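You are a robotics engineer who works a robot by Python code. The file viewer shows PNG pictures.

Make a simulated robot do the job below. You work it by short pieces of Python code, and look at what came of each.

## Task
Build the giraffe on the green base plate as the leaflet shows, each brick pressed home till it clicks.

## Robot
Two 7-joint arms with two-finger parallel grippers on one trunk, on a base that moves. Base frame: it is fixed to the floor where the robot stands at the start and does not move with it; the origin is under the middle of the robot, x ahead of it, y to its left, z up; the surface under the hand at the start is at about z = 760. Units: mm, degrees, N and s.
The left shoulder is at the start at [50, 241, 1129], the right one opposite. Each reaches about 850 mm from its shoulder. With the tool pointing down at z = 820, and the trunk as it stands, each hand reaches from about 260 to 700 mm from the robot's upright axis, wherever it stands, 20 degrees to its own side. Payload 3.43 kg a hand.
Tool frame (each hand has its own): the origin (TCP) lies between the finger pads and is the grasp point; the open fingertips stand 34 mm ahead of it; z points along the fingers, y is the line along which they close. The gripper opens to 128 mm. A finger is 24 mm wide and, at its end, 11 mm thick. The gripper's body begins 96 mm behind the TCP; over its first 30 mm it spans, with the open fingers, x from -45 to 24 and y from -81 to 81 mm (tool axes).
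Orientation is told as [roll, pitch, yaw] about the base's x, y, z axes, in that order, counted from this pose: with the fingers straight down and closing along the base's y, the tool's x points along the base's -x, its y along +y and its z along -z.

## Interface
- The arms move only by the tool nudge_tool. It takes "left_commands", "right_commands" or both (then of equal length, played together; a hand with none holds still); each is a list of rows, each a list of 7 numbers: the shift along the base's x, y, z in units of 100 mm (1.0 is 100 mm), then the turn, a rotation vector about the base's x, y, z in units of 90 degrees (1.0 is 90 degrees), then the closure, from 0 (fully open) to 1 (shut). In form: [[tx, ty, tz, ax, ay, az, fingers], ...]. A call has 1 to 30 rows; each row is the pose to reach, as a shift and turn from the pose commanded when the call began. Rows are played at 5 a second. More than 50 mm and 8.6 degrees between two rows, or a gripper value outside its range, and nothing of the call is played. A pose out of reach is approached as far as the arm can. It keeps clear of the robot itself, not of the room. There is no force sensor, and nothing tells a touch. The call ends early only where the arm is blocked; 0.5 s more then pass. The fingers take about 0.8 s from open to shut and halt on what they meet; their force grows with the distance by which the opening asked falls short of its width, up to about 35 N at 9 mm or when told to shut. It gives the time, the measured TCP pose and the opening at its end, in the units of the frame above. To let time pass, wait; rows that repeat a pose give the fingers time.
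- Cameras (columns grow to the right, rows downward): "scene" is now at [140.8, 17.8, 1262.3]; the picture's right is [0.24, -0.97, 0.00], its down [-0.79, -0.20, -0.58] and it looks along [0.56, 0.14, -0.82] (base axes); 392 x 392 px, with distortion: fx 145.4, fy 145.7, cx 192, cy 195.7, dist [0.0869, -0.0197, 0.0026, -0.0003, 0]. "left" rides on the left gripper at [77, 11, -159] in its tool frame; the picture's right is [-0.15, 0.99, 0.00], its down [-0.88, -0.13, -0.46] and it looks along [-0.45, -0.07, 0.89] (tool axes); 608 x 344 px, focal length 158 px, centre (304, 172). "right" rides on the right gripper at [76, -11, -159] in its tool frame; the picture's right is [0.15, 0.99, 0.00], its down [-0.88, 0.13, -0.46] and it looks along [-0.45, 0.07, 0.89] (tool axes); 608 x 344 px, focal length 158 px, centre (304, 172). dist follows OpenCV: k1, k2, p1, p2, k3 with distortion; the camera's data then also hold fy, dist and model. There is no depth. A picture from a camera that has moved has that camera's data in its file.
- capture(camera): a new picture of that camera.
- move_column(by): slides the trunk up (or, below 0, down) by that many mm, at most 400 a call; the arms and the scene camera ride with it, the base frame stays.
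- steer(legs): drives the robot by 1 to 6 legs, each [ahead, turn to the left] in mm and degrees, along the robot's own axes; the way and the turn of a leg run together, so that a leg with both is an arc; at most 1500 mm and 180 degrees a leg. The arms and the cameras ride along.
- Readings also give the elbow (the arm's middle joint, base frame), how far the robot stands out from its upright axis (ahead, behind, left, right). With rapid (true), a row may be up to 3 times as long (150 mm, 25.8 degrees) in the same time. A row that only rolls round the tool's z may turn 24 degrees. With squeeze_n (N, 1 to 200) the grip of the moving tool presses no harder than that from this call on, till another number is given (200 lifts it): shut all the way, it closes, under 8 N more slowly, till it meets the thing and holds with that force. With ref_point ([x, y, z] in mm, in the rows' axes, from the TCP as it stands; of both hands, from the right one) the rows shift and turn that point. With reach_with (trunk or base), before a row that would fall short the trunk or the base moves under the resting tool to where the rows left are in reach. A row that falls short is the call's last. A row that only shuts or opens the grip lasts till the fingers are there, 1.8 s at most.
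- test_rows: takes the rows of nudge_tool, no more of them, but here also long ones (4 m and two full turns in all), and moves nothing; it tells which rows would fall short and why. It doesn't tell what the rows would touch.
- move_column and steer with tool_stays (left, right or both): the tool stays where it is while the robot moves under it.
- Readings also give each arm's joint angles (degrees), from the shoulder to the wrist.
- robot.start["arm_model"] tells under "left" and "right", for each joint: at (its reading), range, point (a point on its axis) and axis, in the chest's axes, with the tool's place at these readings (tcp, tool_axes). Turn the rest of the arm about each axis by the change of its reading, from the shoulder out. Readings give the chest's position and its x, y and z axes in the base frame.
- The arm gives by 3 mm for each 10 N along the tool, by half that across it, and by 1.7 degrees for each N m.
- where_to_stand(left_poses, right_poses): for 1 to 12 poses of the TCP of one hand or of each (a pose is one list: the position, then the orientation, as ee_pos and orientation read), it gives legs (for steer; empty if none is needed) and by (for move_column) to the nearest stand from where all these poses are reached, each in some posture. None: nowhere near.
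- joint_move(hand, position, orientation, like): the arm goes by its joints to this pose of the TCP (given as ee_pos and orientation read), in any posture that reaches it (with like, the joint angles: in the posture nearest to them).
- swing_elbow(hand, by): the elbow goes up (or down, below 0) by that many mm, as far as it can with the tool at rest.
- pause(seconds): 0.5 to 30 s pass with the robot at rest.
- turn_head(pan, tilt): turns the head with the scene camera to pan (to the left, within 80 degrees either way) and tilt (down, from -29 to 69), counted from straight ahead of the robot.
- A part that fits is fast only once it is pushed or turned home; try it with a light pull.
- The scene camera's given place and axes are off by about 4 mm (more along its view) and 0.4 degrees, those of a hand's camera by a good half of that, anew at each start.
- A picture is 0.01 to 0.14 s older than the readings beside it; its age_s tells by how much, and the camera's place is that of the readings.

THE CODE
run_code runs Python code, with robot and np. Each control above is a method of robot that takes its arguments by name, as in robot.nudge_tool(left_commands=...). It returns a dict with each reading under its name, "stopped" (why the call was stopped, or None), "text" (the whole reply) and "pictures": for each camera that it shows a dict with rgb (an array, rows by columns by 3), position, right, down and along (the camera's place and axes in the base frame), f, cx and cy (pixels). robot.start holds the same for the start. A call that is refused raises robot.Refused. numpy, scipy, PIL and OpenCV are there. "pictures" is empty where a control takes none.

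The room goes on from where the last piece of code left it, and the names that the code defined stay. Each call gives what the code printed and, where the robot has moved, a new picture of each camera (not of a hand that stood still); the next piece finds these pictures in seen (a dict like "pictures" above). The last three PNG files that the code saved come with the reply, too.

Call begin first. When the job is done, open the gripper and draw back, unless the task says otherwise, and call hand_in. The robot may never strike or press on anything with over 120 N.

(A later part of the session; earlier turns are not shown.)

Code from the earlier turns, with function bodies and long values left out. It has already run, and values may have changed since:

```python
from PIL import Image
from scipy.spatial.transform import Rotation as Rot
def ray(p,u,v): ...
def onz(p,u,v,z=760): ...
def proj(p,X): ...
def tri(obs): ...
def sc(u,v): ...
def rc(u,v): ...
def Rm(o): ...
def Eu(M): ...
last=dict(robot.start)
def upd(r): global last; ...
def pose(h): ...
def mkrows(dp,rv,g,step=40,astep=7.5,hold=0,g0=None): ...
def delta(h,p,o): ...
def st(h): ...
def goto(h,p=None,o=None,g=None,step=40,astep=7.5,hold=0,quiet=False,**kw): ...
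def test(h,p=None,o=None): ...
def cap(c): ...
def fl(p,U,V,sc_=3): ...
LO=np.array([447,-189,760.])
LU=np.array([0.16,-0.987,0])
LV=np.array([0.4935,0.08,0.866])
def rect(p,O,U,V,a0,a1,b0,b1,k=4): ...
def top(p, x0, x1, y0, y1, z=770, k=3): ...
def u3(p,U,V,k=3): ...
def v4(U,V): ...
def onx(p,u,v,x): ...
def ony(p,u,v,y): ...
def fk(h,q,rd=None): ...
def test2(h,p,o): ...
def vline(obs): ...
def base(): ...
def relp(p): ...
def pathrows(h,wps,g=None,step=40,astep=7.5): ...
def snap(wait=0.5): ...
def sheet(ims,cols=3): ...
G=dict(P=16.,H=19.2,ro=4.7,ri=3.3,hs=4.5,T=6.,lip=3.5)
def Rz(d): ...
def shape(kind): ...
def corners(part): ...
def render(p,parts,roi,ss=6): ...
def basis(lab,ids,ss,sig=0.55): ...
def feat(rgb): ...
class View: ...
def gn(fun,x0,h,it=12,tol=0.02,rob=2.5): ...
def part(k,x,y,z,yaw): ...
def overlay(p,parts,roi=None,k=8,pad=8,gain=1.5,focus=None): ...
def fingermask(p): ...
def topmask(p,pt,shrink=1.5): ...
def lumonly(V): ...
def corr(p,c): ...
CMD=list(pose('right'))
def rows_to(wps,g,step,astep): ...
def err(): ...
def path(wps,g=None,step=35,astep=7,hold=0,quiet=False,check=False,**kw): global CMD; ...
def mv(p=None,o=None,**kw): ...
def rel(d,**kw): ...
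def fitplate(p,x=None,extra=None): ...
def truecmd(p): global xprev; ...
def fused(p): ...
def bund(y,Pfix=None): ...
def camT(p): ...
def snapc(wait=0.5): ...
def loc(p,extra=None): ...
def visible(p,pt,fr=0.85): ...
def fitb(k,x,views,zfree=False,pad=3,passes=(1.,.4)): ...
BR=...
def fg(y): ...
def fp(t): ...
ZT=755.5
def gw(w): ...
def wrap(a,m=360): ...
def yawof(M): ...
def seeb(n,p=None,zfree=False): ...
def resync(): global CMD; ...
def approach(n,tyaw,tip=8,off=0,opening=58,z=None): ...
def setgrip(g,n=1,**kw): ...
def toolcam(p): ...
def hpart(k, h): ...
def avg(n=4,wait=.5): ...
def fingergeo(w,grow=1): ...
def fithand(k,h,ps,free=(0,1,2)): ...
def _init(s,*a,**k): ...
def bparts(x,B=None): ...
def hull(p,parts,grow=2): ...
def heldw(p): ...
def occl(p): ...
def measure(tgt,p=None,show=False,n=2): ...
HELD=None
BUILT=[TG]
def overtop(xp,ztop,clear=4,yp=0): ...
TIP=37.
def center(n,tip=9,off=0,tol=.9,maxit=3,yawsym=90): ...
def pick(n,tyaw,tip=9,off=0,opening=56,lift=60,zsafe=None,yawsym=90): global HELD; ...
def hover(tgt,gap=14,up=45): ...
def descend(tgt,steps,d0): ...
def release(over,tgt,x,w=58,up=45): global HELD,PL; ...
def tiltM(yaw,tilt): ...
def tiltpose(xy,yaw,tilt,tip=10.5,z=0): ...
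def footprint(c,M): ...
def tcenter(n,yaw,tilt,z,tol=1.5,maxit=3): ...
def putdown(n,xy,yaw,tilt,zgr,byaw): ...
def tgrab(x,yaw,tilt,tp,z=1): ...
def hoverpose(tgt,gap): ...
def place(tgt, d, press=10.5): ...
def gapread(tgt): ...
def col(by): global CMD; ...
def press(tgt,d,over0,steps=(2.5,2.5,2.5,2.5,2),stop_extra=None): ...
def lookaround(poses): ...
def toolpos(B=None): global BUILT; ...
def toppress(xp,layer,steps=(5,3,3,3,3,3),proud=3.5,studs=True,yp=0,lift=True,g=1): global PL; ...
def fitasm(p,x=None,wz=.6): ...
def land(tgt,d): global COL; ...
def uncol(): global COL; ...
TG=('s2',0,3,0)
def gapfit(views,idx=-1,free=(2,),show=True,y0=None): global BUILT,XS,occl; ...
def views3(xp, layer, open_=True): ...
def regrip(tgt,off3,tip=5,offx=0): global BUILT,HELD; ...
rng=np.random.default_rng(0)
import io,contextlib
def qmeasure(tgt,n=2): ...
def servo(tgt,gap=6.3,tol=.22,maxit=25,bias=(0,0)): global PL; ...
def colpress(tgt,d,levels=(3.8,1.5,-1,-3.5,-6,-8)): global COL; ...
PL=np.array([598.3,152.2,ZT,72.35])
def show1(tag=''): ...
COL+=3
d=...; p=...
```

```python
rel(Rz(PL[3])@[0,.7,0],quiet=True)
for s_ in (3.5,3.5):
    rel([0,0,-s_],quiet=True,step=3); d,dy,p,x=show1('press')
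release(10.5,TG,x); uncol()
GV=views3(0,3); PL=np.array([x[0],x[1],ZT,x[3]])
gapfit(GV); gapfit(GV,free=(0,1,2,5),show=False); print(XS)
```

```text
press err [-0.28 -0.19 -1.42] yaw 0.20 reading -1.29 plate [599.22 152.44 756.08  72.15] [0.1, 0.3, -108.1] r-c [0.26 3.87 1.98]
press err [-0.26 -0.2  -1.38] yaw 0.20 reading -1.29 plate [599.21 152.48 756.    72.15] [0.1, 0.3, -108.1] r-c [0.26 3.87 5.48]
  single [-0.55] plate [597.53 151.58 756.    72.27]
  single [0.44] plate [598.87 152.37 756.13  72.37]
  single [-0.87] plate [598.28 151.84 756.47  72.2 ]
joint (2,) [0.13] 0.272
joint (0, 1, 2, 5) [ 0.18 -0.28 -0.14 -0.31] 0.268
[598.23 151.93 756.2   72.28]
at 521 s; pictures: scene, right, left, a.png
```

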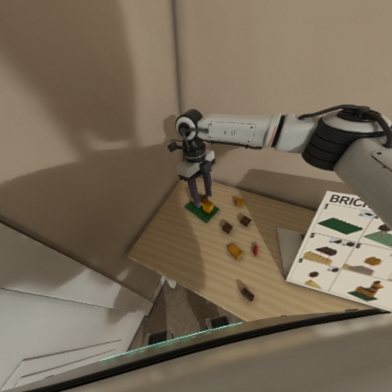

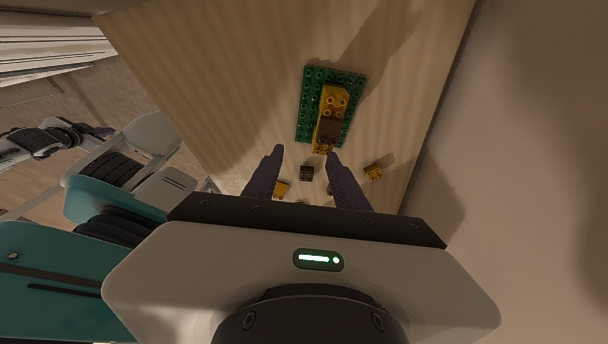

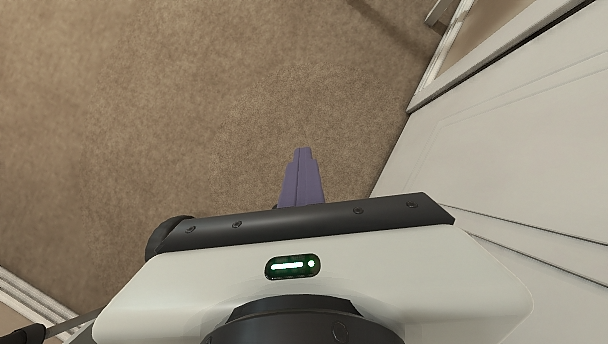

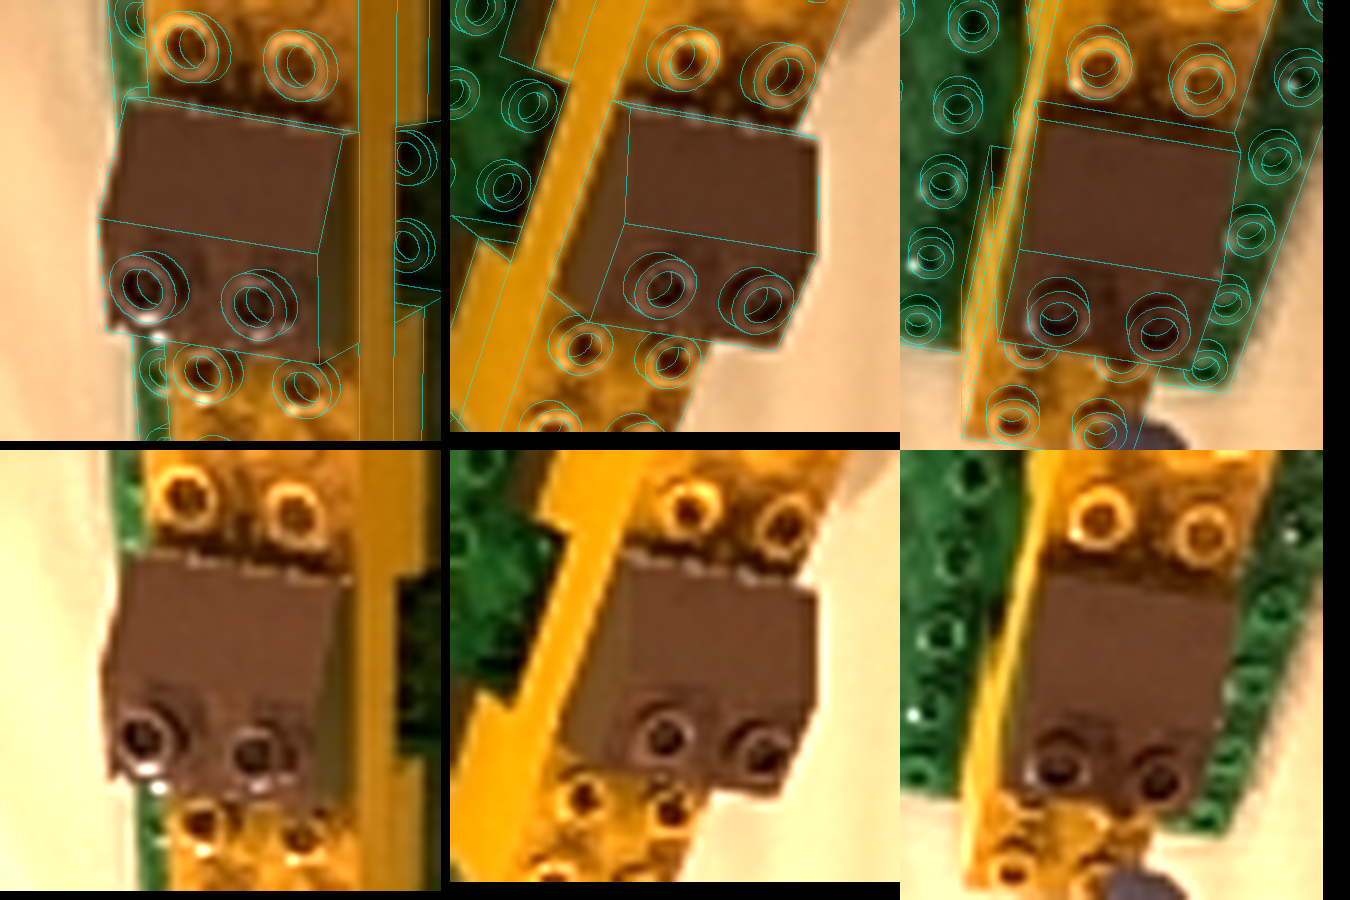

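```python
PL=np.array([XS[0],XS[1],ZT,XS[3]])
def center(n,tip=9,off=0,tol=1.,maxit=3,yawsym=90):
    p,x,tp,tM,e=seeb(n); xb=x.copy(); BR[n]=(BR[n][0],xb); print(n,'hover fit',x,round(e,2))
    for i in range(maxit+1):
        if i:
            p,x,tp,tM,e=seeb(n)
            if np.abs(x-xb)[:2].max()>2 or abs(wrap(x[3]-xb[3],90))>3: print('  low fit rejected',x); x=xb
            else: x=(x+xb)/2
        want=np.array([x[0],x[1],ZT+TIP+tip])+tM[:,0]*off
        d=want-tp; dy=wrap(xb[3]-yawof(tM),yawsym); print('  d',d,'dyaw',round(dy,2))
        if (np.abs(d[:2]).max()<tol and abs(d[2])<1.3) or i==maxit: break
        Mn=Rz(dy if i==0 else 0)@CMD[1]
        if d[2]<-10: path([(CMD[0]+[d[0],d[1],-3],Mn),(CMD[0]+d,Mn)],step=12,quiet=True)
        else: mv(CMD[0]+np.clip(d*.8,-4,4),Mn,quiet=True)
    return p,x,tp,tM
ph=pick('b3',-104.5,tip=6,opening=52,zsafe=915,lift=115)
HELD[1][5]=-.45; HELD[1][1]=.37
TG=('22',-32,3,0)
hover(TG,gap=33,up=20)
d,dy,p,x=measure(TG,show=True); print(fithand('22',HELD[1],[p],(0,1)))
```

```text
b3 hover fit [545.03  22.47 755.5  -14.48] 0.23
  d [ -1.59  -5.62 -28.38] dyaw -0.2
  d [ 0.2   3.23 -2.25] dyaw -0.15
  d [-0.62 -1.   -2.09] dyaw -0.14
  d [-0.68  0.47  0.27] dyaw -0.18
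cmd [544.6   16.95 801.64] [   0.     0.  -104.7] read-cmd [ 0.8   4.15 -3.24] [0.32 0.02 0.4 ] w 30.8 t 529.1
tz [np.float64(798.2340918069547), np.float64(798.2340918069547)] held [-0.33  0.41 42.73  0.    0.    0.  ] 0.165 w 30.8
cmd [588.22 118.16 896.68] [   0.      0.   -108.22] read-cmd [ 0.28  1.84 -1.58] [ 0.38 -0.12  0.32] w 30.8 t 533.8
err(plate frame) [-1.23 -0.23 31.74] yaw 0.23 tilt [-0.42  0.02] | plate [598.96 151.65 756.3   72.3 ] coarse [ 0.22  0.5  -0.3   0.12] | r-c [ 0.18  1.74 -1.38] w 30.8
(array([ 0.12,  0.24, 42.73,  0.  ,  0.  , -0.45]), np.float64(0.3836541381389308))
at 534 s; pictures: scene, right, h.png, a.png
```

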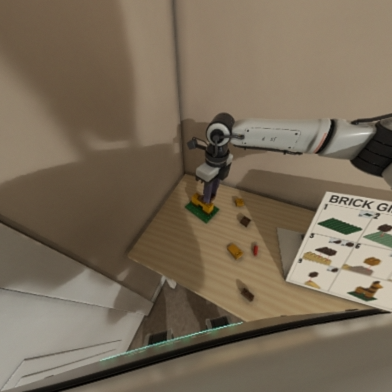

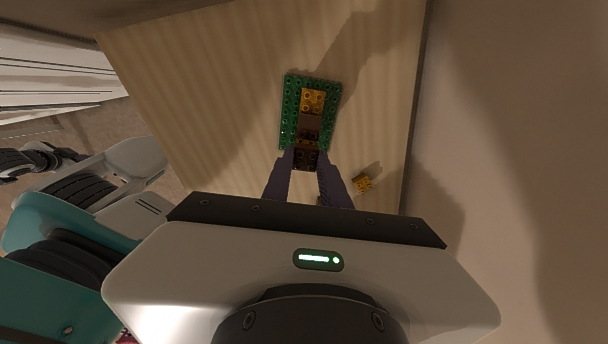

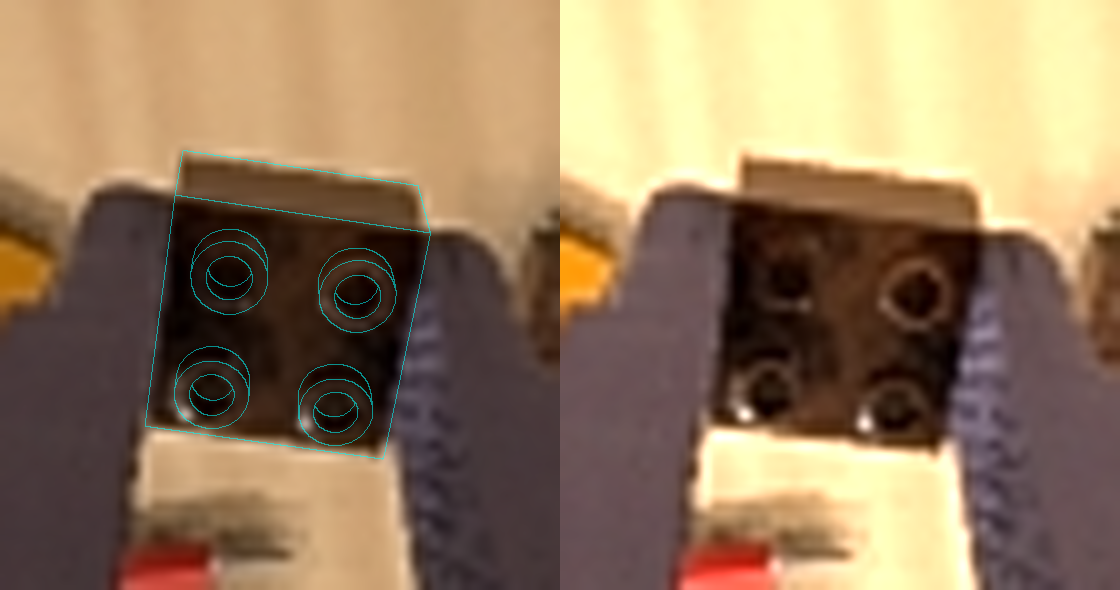

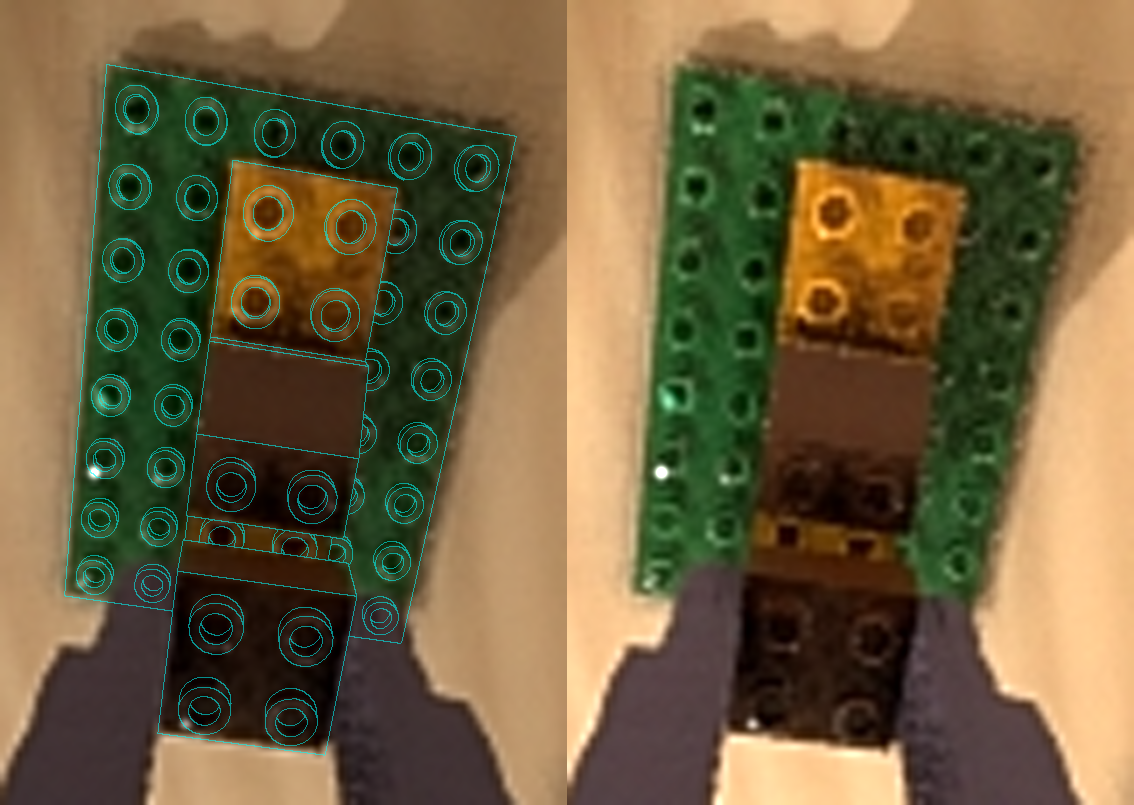

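```python
def servo(tgt,gap=6.3,tol=.25,maxit=18,bias=(0,0)):
    global PL
    hist=[]; log=[]; dith=np.zeros(2); Mb=CMD[1].copy()
    for i in range(maxit):
        d,dy,p,x=qmeasure(tgt); dz=gap-d[2]; PL=np.array([x[0],x[1],ZT,x[3]])*.4+PL*.6
        e=d[:2]-(Rz(x[3])@[bias[0],bias[1],0])[:2]
        log.append(np.round(Rz(x[3]).T@d,2).tolist())
        if abs(dz)<2.5: hist.append(CMD[0][:2]-e)
        aim=np.mean(hist[-5:],0) if hist else CMD[0][:2]-e
        if np.linalg.norm(e)<tol+.018*i and -1.8<dz<1.2 and abs(dy)<.4: break
        if i==maxit-1: print('not converged'); break
        if len(hist)>1: aim=aim+rng.uniform(-.2,.2,2); dith=rng.uniform(-.2,.2,2)
        Mb=Rz(-dy*.8 if abs(dy)>.25 else 0)@Mb
        mv(np.r_[aim,CMD[0][2]+dz*(.9 if abs(dz)>2 else .5)],Rot.from_rotvec(np.radians([dith[0],dith[1],0])).as_matrix()@Mb,quiet=True,step=8)
    print(log,'yaw %.2f'%dy)
    return d,dy,p,x
HELD[1][0]=-.25
rel(Rz(PL[3])@[-.8,0,0],quiet=True); rel([0,0,-23],step=6,quiet=True); d,dy,p,x=show1('beside')
d,dy,p,x=servo(TG,bias=(-.1,0))
over,d,p,x=colpress(TG,d,levels=(3.8,1.5,-1,-3.5,-6))
```

```text
beside err [-0.87 -0.77  8.  ] yaw 0.26 reading 8.07 plate [597.54 151.52 756.    72.3 ] [0.0, 0.5, -107.9] r-c [-0.07  1.8  -3.38]
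[[-0.9, -0.67, 7.93], [-0.03, -0.59, 7.55], [-0.91, 0.65, 6.01], [-0.01, 0.68, 6.58], [-0.96, -0.01, 6.0], [-0.85, 0.02, 7.95], [-0.09, 0.55, 7.62], [-0.17, 0.76, 6.77], [-0.99, 0.13, 5.53], [-0.07, 0.12, 5.45]] yaw 0.12
cmd gap 3.8 err [-0.04 -0.02  3.79] yaw 0.12 reading 3.87 over -0.0 plate [598.86 153.5  755.68  72.54] [0.1, 0.3, -107.8]
cmd gap 1.5 err [-0.42 -0.16  2.58] yaw -0.18 reading 2.77 over 1.1 plate [598.95 154.42 755.64  72.85] [0.1, 0.3, -107.8]
cmd gap -1.0 err [-0.38 -0.18  2.02] yaw -0.14 reading 2.37 over 3.0 plate [598.94 154.48 755.77  72.81] [0.1, 0.4, -107.8]
cmd gap -3.5 err [-0.39 -0.14  1.36] yaw -0.09 reading 1.67 over 4.9 plate [599.12 154.43 755.99  72.69] [0.2, 0.4, -107.8]
cmd gap -6.0 err [-0.37 -0.16 -0.76] yaw -0.14 reading -0.03 over 5.2 plate [599.41 154.69 755.82  72.8 ] [0.1, 0.4, -107.8]
at 552 s; pictures: scene, right, left
```

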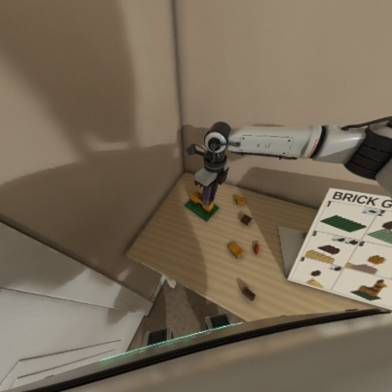

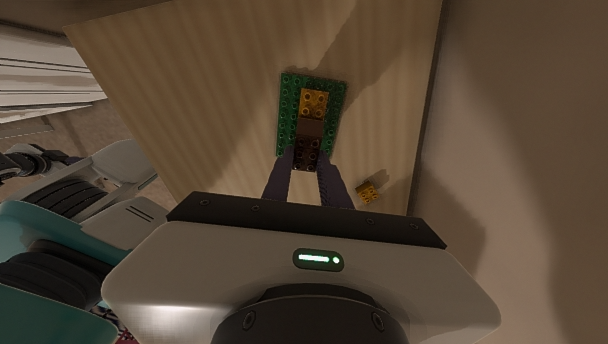

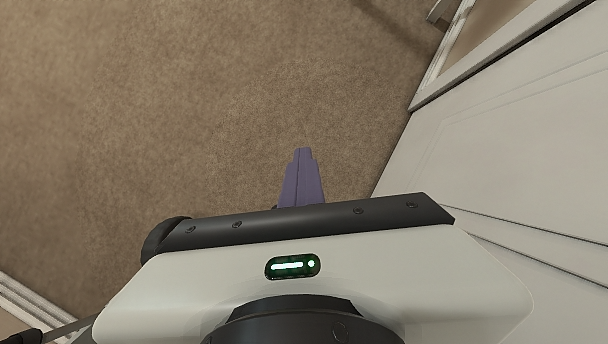

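```python
for s_ in (2.5,3):
    rel([0,0,-s_],quiet=True,step=3); d,dy,p,x=show1('press')
release(10.5,TG,x); uncol()
GV=views3(-32,3)
gapfit(GV); gapfit(GV,free=(0,1,2,5),show=False); print(XS); PL=np.array([XS[0],XS[1],ZT,XS[3]])
def leafclear():
    pts=fk('right',last['right_joint angles'])[0]; segs=[(pts[1],pts[3]),(pts[3],pts[5]),(pts[5],pts[7])]
    L=np.array([LO+LU*a+LV*b for a in np.linspace(0,420,43) for b in np.linspace(0,300,31)])
    return [round(float(min(np.linalg.norm(L-(a+(b-a)*t),axis=1).min() for t in np.linspace(0,1,30)))) for a,b in segs]
mv([690,10,925],[0,0,28.6],check=True,g=gw(52)); print(leafclear(),footprint(*pose('right')))
mv([693,3,835],[0,0,28.6],check=True,step=20); print(leafclear(),footprint(*pose('right')))
```

```text
press err [-0.39 -0.15 -0.88] yaw -0.15 reading -0.03 plate [599.39 154.71 755.93  72.81] [0.1, 0.4, -107.8] r-c [1.09 3.98 5.1 ]
press err [-0.36 -0.12 -0.94] yaw -0.16 reading -0.03 plate [599.41 154.77 756.    72.82] [0.2, 0.4, -107.8] r-c [0.99 4.08 8.1 ]
  single [-0.37] plate [598.6  153.77 756.15  72.81]
  single [0.78] plate [598.29 154.76 756.    72.77]
  single [-0.22] plate [598.65 153.75 756.25  72.73]
joint (2,) [-0.1] 0.162
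joint (0, 1, 2, 5) [ 0.29 -0.19  0.22  0.04] 0.159
[598.52 154.09 756.13  72.77]
cmd [690.  10. 925.] [ 0.   0.  28.6] read-cmd [ 2.9  2.4 -2.1] [0.18 0.1  0.5 ] w 51.7 t 566.5
[157, 149, 203] (array([ 771.87,  104.77, 1159.09]), array([ 606.24,  -70.5 , 1018.62]))
cmd [693.   3. 835.] [ 0.   0.  28.6] read-cmd [ 0.6  5.  -4.6] [0.09 0.05 0.3 ] w 51.7 t 568.1
[122, 94, 199] (array([ 772.27,  100.51, 1066.5 ]), array([606.68, -74.74, 926.26]))
at 568 s; pictures: scene, right, left, a.png
```

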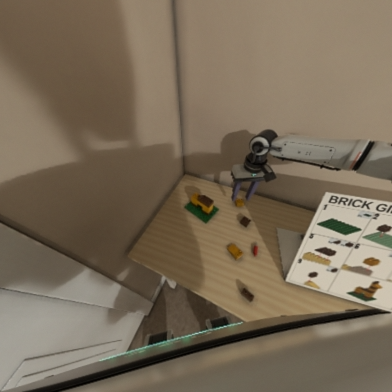

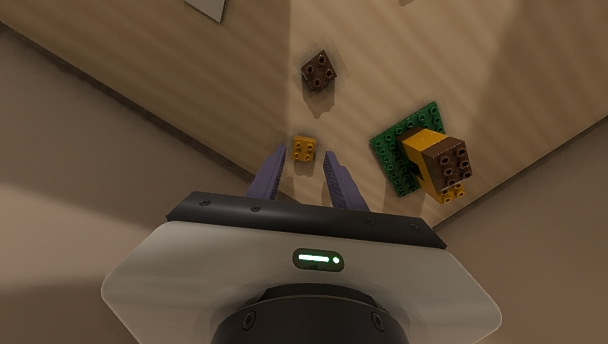

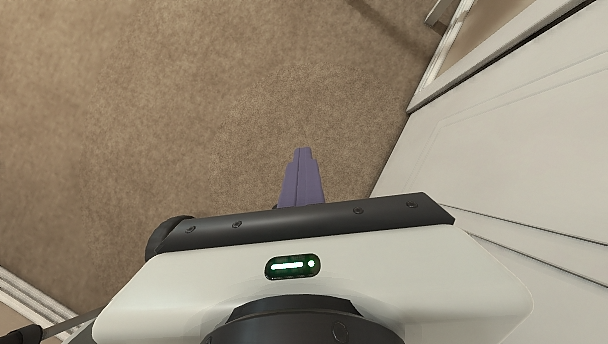

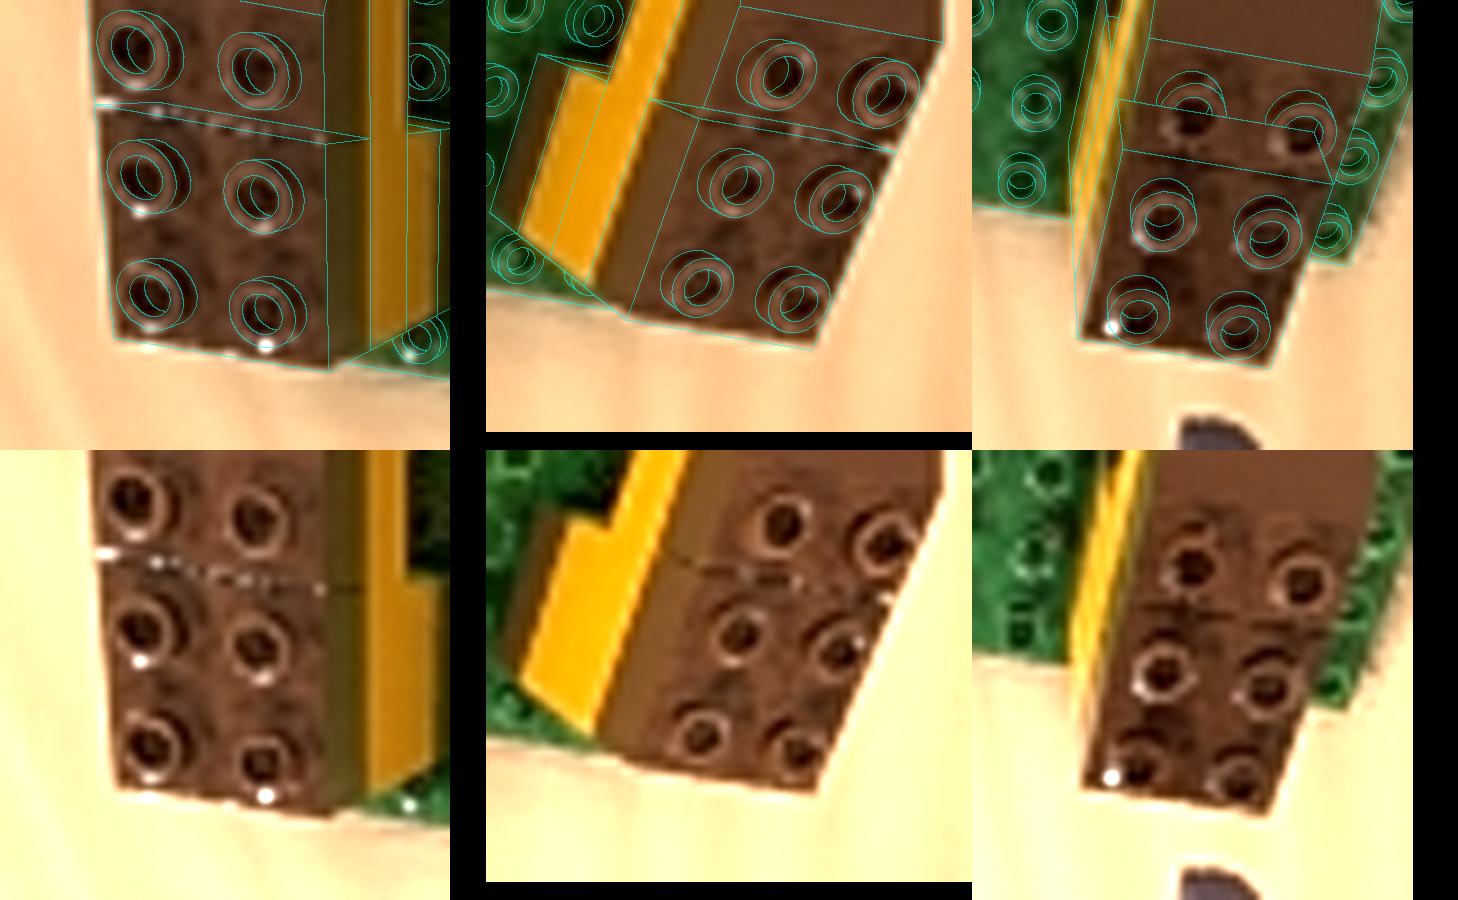

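```python
_render=render
def render(p,parts,roi,ss=6):
    # keep labels tied to the list, but paint far-to-near within a layer
    order=sorted(range(len(parts)),key=lambda i:(round((parts[i]['t'][2]-parts[0]['t'][2]-G['T'])/G['H']) if i else -9,-np.linalg.norm(parts[i]['t'][:2]-p['position'][:2]))) if len(parts)>1 and parts[0]['k']=='plate' else list(range(len(parts)))
    lab=_render(p,[parts[i] for i in order],roi,ss)
    if order==list(range(len(parts))): return lab
    lut=np.zeros(256,np.uint8)
    for j,i in enumerate(order): lut[1+11*j:12+11*j]=np.arange(1+11*i,12+11*i)
    return lut[lab]
upd(robot.swing_elbow(hand='right',by=45)); st('right'); print(leafclear(),err())
ph=pick('o1',28.6,tip=6,opening=52,zsafe=CMD[0][2],lift=8); print(leafclear())
rel([-10,0,120],step=25); ph=avg(3); h,e=fithand('22',HELD[1],[ph],(0,1)); print(h); HELD=('22',h)
Image.fromarray(sheet([overlay(toolcam(ph),[hpart('22',h)],pad=14,k=10),overlay(toolcam(ph),[],focus=[hpart('22',h)],pad=14,k=10,gain=2.2)],2)).save('h.png')
```

```text
right [693.6, 8.0, 830.8] [0.1, 0.0, 28.9] w 51.7 q [93.3, 44.0, -114.7, 81.6, -83.9, 68.1, -139.3] elb [579.0, -246.4, 1177.9] t 569.3
[161, 120, 199] (array([ 0.6,  5. , -4.2]), array([0.09, 0.05, 0.3 ]))
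o1 hover fit [694.58   5.79 755.5   27.88] 0.23
  d [ -0.74  -4.06 -32.26] dyaw -0.99
  d [-0.36  1.93 -3.07] dyaw -0.01
  d [0.37 0.89 0.03] dyaw -0.03
cmd [694.79   2.3  800.29] [ 0.    0.   27.61] read-cmd [-1.09  2.   -1.99] [0.09 0.05 0.29] w 30.7 t 574.1
tz [np.float64(798.4728847103675), np.float64(798.3713656520281)] held [-0.55  0.71 42.92  0.    0.    0.  ] 0.286 w 30.7
[148, 103, 198]
cmd [684.79   2.3  928.29] [ 0.    0.   27.61] read-cmd [ 0.91  1.2  -6.29] [0.09 0.05 0.29] w 30.7 t 577.2
[-0.27  0.64 42.92  0.    0.    0.  ]
at 578 s; pictures: scene, right, h.png
```

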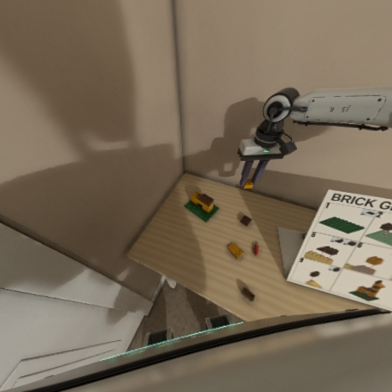

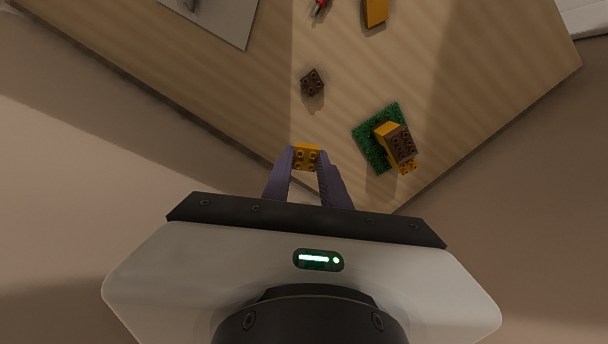

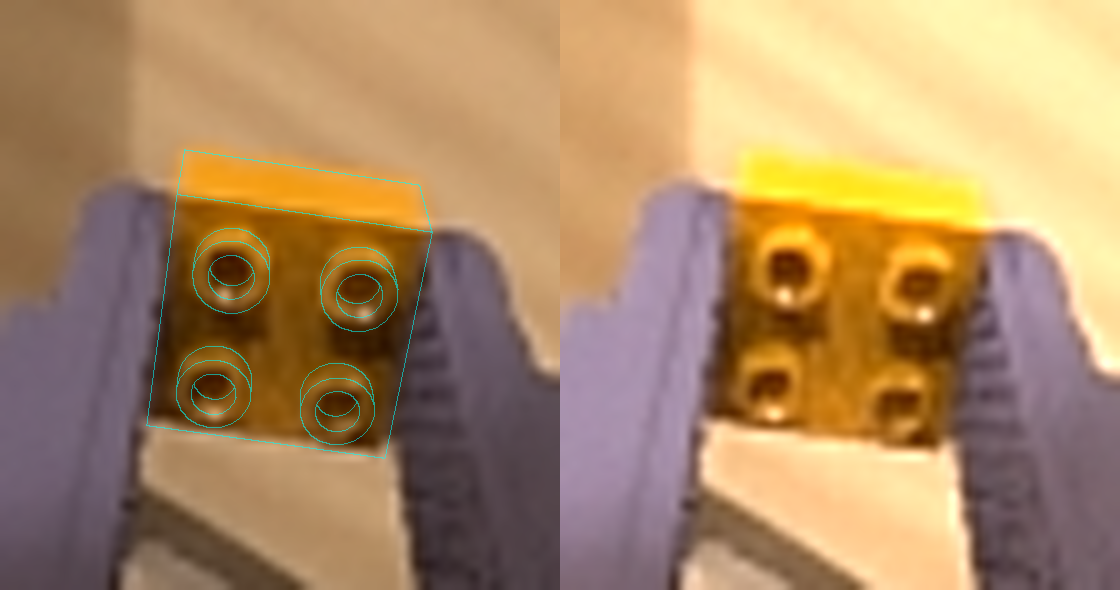

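```python
HELD[1][5]=-.45; HELD[1][1]=.38
TG=('22',-32,4,0)
mv([630,50,935],quiet=True)
hover(TG,gap=15,up=30)
d,dy,p,x=measure(TG,show=True); h,e=fithand('22',HELD[1],[p],(0,1)); print(h); HELD[1][0]=(HELD[1][0]+h[0])/2
d,dy,p,x=servo(TG,gap=6,bias=(-.2,-.12))
over,d,p,x=colpress(TG,d,levels=(3.5,1.2,-1.3,-3.8,-6.3))
```

```text
cmd [587.79 119.46 897.82] [   0.      0.   -107.73] read-cmd [-0.99  4.14 -3.12] [ 0.1  -0.03  0.33] w 30.7 t 583.6
err(plate frame) [-1.07  1.3  12.55] yaw 0.40 tilt [-0.08 -0.01] | plate [598.77 154.54 756.    72.68] coarse [0.39 0.61 0.   0.1 ] | r-c [-1.09  4.24 -3.12] w 30.7
[ 0.18  0.46 42.92  0.    0.   -0.45]
not converged
[[-0.87, 1.33, 12.59], [0.6, -0.19, 8.06], [-0.18, -0.88, 5.1], [0.62, -0.1, 5.72], [-0.93, -0.17, 6.41], [-0.93, -0.02, 6.42], [-0.06, 0.7, 4.64], [-0.15, 0.73, 6.18], [-0.16, 0.74, 6.07], [-0.12, -0.64, 5.93], [0.55, -0.12, 5.29], [0.53, 0.09, 5.23], [-0.22, -0.83, 7.13], [-0.17, -0.8, 5.57], [0.21, 0.69, 5.84], [0.27, -0.73, 5.87], [0.33, -0.68, 6.38], [-0.54, -1.56, 6.06]] yaw -0.05
cmd gap 3.5 err [-0.25 -1.44  3.97] yaw -0.10 reading 4.98 over 0.5 plate [599.76 153.88 756.59  72.82] [0.0, 0.3, -107.8]
cmd gap 1.2 err [-0.21 -1.46  3.52] yaw -0.12 reading 4.18 over 2.3 plate [598.44 153.42 756.    72.79] [-0.2, 0.4, -107.8]
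cmd gap -1.3 err [-0.17 -1.49  3.49] yaw -0.07 reading 4.18 over 4.8 plate [598.44 153.41 756.    72.73] [-0.2, 0.4, -107.8]
cmd gap -3.8 err [-0.15 -1.42  3.29] yaw -0.11 reading 4.18 over 7.1 plate [598.46 153.34 756.23  72.77] [-0.1, 0.3, -107.8]
cmd gap -6.3 err [-0.15 -1.44  3.38] yaw -0.11 reading 4.18 over 9.7 plate [598.45 153.33 756.14  72.76] [-0.1, 0.3, -107.8]
at 607 s; pictures: scene, right, left, a.png
```

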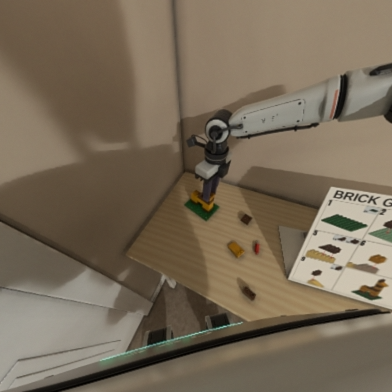

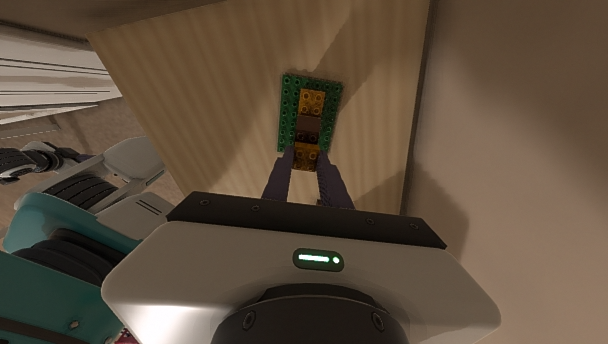

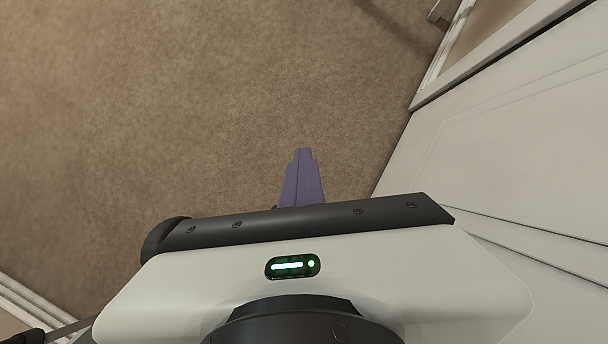

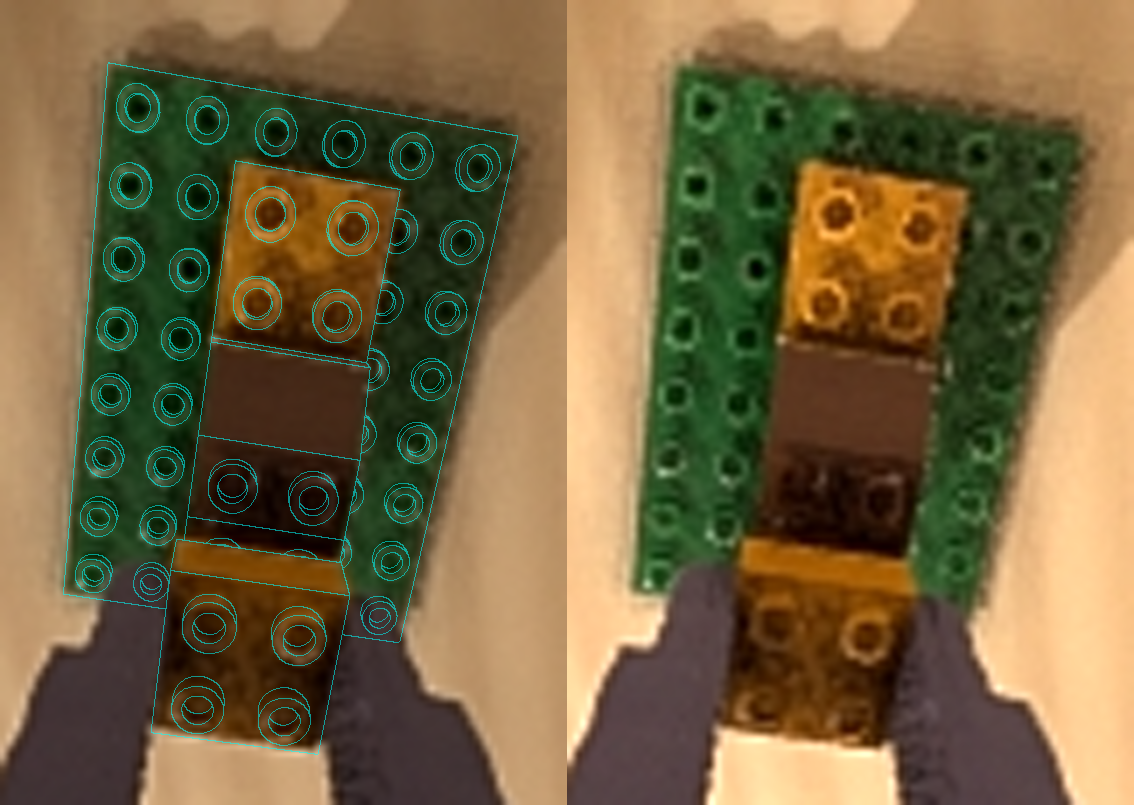

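```python
uncol(); rel([0,0,3],quiet=True)
M0=Rm([0,0,yawof(CMD[1])]); c0=CMD[0].copy(); ex=Rz(PL[3])[:,0]; ey=Rz(PL[3])[:,1]
for ax,a in [(ex,0),(ex,.25),(ex,.5),(ex,.75),(ex,-.25),(ex,-.5),(ex,-.75),(ey,0),(ey,.25),(ey,.5),(ey,.75),(ey,-.25),(ey,-.5),(ey,-.75),(ex,0)]:
    mv(c0,Rot.from_rotvec(np.radians(a)*ax).as_matrix()@M0,quiet=True); d,dy,p,x=qmeasure(TG)
    print('x' if ax is ex else 'y',a,Rz(x[3]).T@d,'tilt',np.degrees(Rz(x[3]).T@heldw(p)['R'][:,2])[:2],last['right_orientation'],last['right_joint angles'])
```

```text
x 0 [-0.92 -1.09  9.77] tilt [-0.23 -0.08] [-0.1, 0.2, -107.8] [107.1, 26.0, -121.5, 89.0, -72.9, 67.1, 16.8]
x 0.25 [-0.91 -1.08  9.54] tilt [-0.23 -0.09] [-0.1, 0.2, -107.8] [107.0, 26.0, -121.5, 89.0, -72.9, 67.1, 16.8]
x 0.5 [-1.63 -0.21  9.39] tilt [ 0.09 -0.47] [-0.5, -0.1, -107.8] [106.9, 26.0, -121.4, 88.7, -72.5, 67.4, 16.4]
x 0.75 [-1.67 -0.05 10.04] tilt [-0.24 -0.84] [-0.8, 0.2, -107.8] [106.8, 26.5, -121.3, 88.9, -72.5, 67.1, 16.3]
x -0.25 [-0.68 -1.49 10.12] tilt [-0.18  0.3 ] [0.3, 0.2, -107.7] [107.1, 25.8, -121.7, 89.1, -73.2, 67.1, 17.2]
x -0.5 [-1.47 -2.14 10.3 ] tilt [-0.2   0.31] [0.3, 0.2, -107.7] [107.1, 26.0, -121.7, 89.2, -73.3, 67.1, 17.2]
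x -0.75 [-1.08 -2.12  9.87] tilt [-0.16  0.7 ] [0.7, 0.1, -107.8] [107.2, 25.7, -121.8, 89.4, -73.6, 67.1, 17.6]
y 0 [-1.03 -1.65  9.89] tilt [-0.2   0.04] [0.0, 0.2, -107.8] [107.0, 26.1, -121.5, 89.0, -73.1, 67.1, 16.9]
y 0.25 [-0.93 -1.63  8.71] tilt [-0.21 -0.  ] [0.0, 0.2, -107.8] [106.9, 26.0, -121.6, 89.0, -73.2, 67.0, 16.9]
y 0.5 [-1.14 -1.62  8.93] tilt [ 0.47 -0.08] [0.0, -0.5, -107.8] [106.8, 25.5, -121.4, 88.1, -72.6, 67.9, 16.5]
y 0.75 [-1.15 -1.63  8.93] tilt [ 0.47 -0.08] [0.0, -0.5, -107.8] [106.8, 25.5, -121.4, 88.1, -72.6, 67.9, 16.5]
y -0.25 [-1.01 -1.65  9.74] tilt [-0.19  0.02] [0.0, 0.2, -107.9] [106.9, 26.1, -121.5, 89.0, -73.1, 67.1, 16.9]
y -0.5 [-0.69 -1.4   9.22] tilt [-0.6   0.04] [0.0, 0.6, -107.8] [107.0, 26.4, -121.5, 89.5, -73.5, 66.7, 17.2]
y -0.75 [-0.7  -1.42  9.05] tilt [-0.6   0.04] [0.0, 0.6, -107.8] [107.0, 26.4, -121.5, 89.5, -73.5, 66.7, 17.2]
x 0 [-0.56 -0.11  8.98] tilt [-0.13  0.01] [0.0, 0.1, -107.9] [106.9, 25.9, -121.4, 89.1, -73.2, 67.2, 17.1]
at 623 s; pictures: scene, right, left
```

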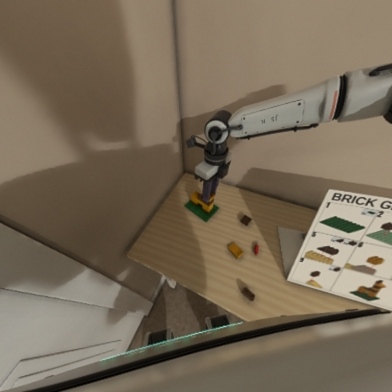

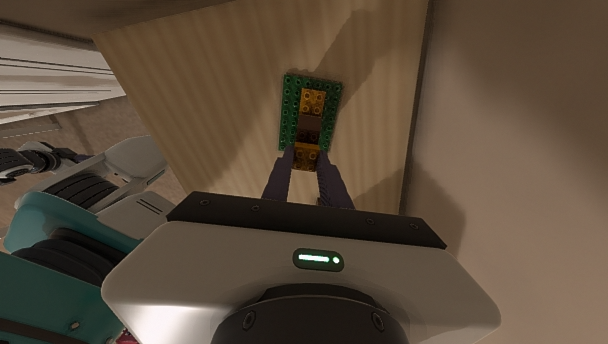

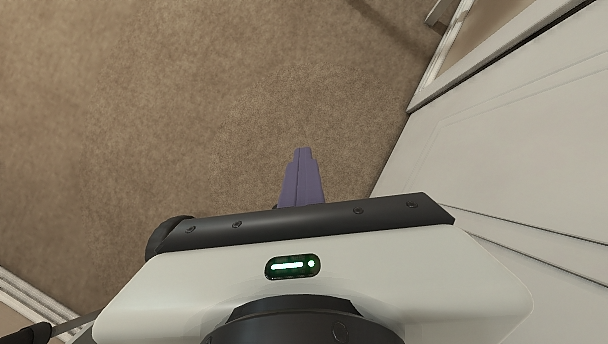

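```python
def servo(tgt,gap=6.,tol=.25,maxit=40,bias=(0,0),amp=.45):
    global PL
    hist=[]; log=[]; dith=np.zeros(2); Mb=Rm([0,0,yawof(CMD[1])]); ok=False
    for i in range(maxit):
        d,dy,p,x=qmeasure(tgt); dz=gap-d[2]; PL=np.array([x[0],x[1],ZT,x[3]])*.4+PL*.6
        e=d[:2]-(Rz(x[3])@[bias[0],bias[1],0])[:2]
        log.append(np.round(Rz(x[3]).T@d,1).tolist())
        arm=lambda dt:np.cross(np.radians([dt[0],dt[1],0]),[0,0,-HELD[1][2]])[:2]
        if abs(dz)<2.5: hist.append(CMD[0][:2]+arm(dith)-e)
        aim=np.mean(hist[-6:],0) if hist else CMD[0][:2]-e
        if np.linalg.norm(e)<min(.38,tol+.008*i) and -2<dz<1.4 and abs(dy)<.45: ok=True; break
        if len(hist)>2: dith=rng.uniform(-amp,amp,2); aim=aim-arm(dith)
        Mb=Rz(-dy*.8 if abs(dy)>.3 else 0)@Mb
        mv(np.r_[aim,CMD[0][2]+dz*(.9 if abs(dz)>2 else .4)],Rot.from_rotvec(np.radians([dith[0],dith[1],0])).as_matrix()@Mb,quiet=True,step=8)
    print(len(log),log[-12:],'yaw %.2f'%dy,'dither',dith)
    if not ok: raise RuntimeError('trim not converged')
    return d,dy,p,x
d,dy,p,x=servo(TG,gap=6,bias=(-.2,-.12))
over,d,p,x=colpress(TG,d,levels=(3.5,1.2,-1.3,-3.8,-6.3))
```

```text
5 [[-0.5, -0.2, 9.1], [-0.5, -0.0, 6.5], [-0.5, -0.1, 6.5], [0.2, -0.9, 5.2], [-0.4, -0.0, 7.1]] yaw -0.15 dither [0.29 0.11]
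cmd gap 3.5 err [-0.82 -0.15  2.96] yaw 0.22 reading 3.58 over -0.5 plate [598.48 154.85 756.    72.38] [-0.3, 0.5, -107.9]
cmd gap 1.2 err [-0.86 -0.09  2.37] yaw 0.18 reading 3.08 over 1.2 plate [598.77 155.38 756.12  72.41] [-0.3, 0.5, -107.9]
cmd gap -1.3 err [-0.8  -0.22  1.97] yaw 0.26 reading 2.28 over 3.3 plate [599.38 155.55 756.    72.34] [-0.3, 0.5, -107.9]
cmd gap -3.8 err [-0.7  -0.25 -0.22] yaw 0.37 reading 0.78 over 3.6 plate [599.61 154.67 756.34  72.19] [-0.3, 0.5, -107.9]
cmd gap -6.3 err [-0.65 -0.2   0.14] yaw 0.24 reading 0.78 over 6.4 plate [599.62 154.75 756.42  72.3 ] [-0.1, 0.4, -107.9]
at 633 s; pictures: scene, right, left
```

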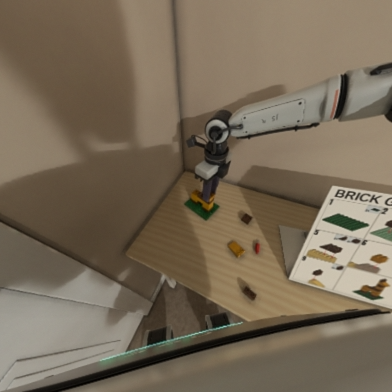

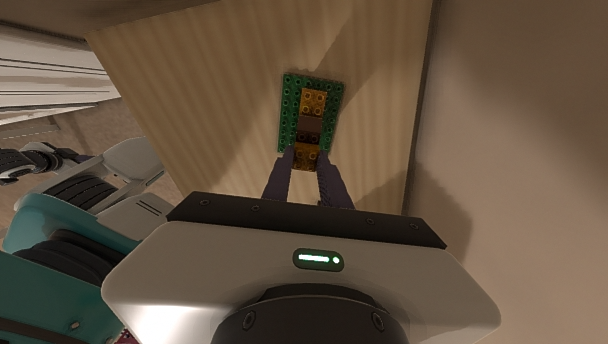

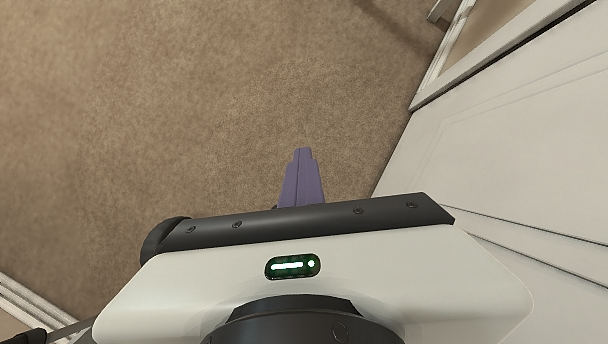

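```python
for s_ in (2,2):
    rel([0,0,-s_],quiet=True,step=3); d,dy,p,x=show1('press')
print(fithand('22',HELD[1],[p],(0,1)))
release(10.4,TG,x); uncol()
GV=views3(-32,4)
gapfit(GV); gapfit(GV,free=(0,1,2,5),show=False); print(XS); PL=np.array([XS[0],XS[1],ZT,XS[3]])
mv([600,-30,935],[0,0,-108.2],check=True,g=gw(52)); print(leafclear(),footprint(*pose('right')))
mv([605,-40,835],[0,0,-108.2],check=True,step=20); print(leafclear(),footprint(*pose('right')))
```

```text
press err [-0.76 -0.19 -0.09] yaw 0.24 reading 0.78 plate [599.74 154.88 756.62  72.31] [0.0, 0.5, -107.9] r-c [0.98 4.39 6.55]
press err [-0.78 -0.17 -0.09] yaw 0.23 reading 0.68 plate [599.87 154.89 756.39  72.41] [0.1, 0.5, -107.8] r-c [0.98 4.39 8.45]
(array([ 0.45,  0.45, 42.92,  0.  ,  0.  , -0.45]), np.float64(0.33265333334341624))
  single [0.84] plate [598.51 154.73 756.58  72.55]
  single [0.94] plate [598.82 155.91 756.    72.49]
  single [1.28] plate [597.18 154.15 756.34  72.32]
joint (2,) [0.84] 0.173
joint (0, 1, 2, 5) [-0.19 -0.24  0.57  0.15] 0.17
[598.17 154.93 756.31  72.45]
cmd [600. -30. 935.] [   0.     0.  -108.2] read-cmd [ 0.7  5.  -2.2] [-0.1   0.03  0.5 ] w 51.6 t 645.4
[234, 180, 141] (array([ 685.24,   74.92, 1168.9 ]), array([ 509.9 ,  -93.73, 1028.76]))
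cmd [605. -40. 835.] [   0.     0.  -108.2] read-cmd [-1.9  4.9 -5.8] [-0.06  0.13  0.5 ] w 51.6 t 647.2
[182, 98, 131] (array([ 687.89,   64.73, 1065.39]), array([ 512.46, -103.95,  925.02]))
at 647 s; pictures: scene, right, left, a.png
```

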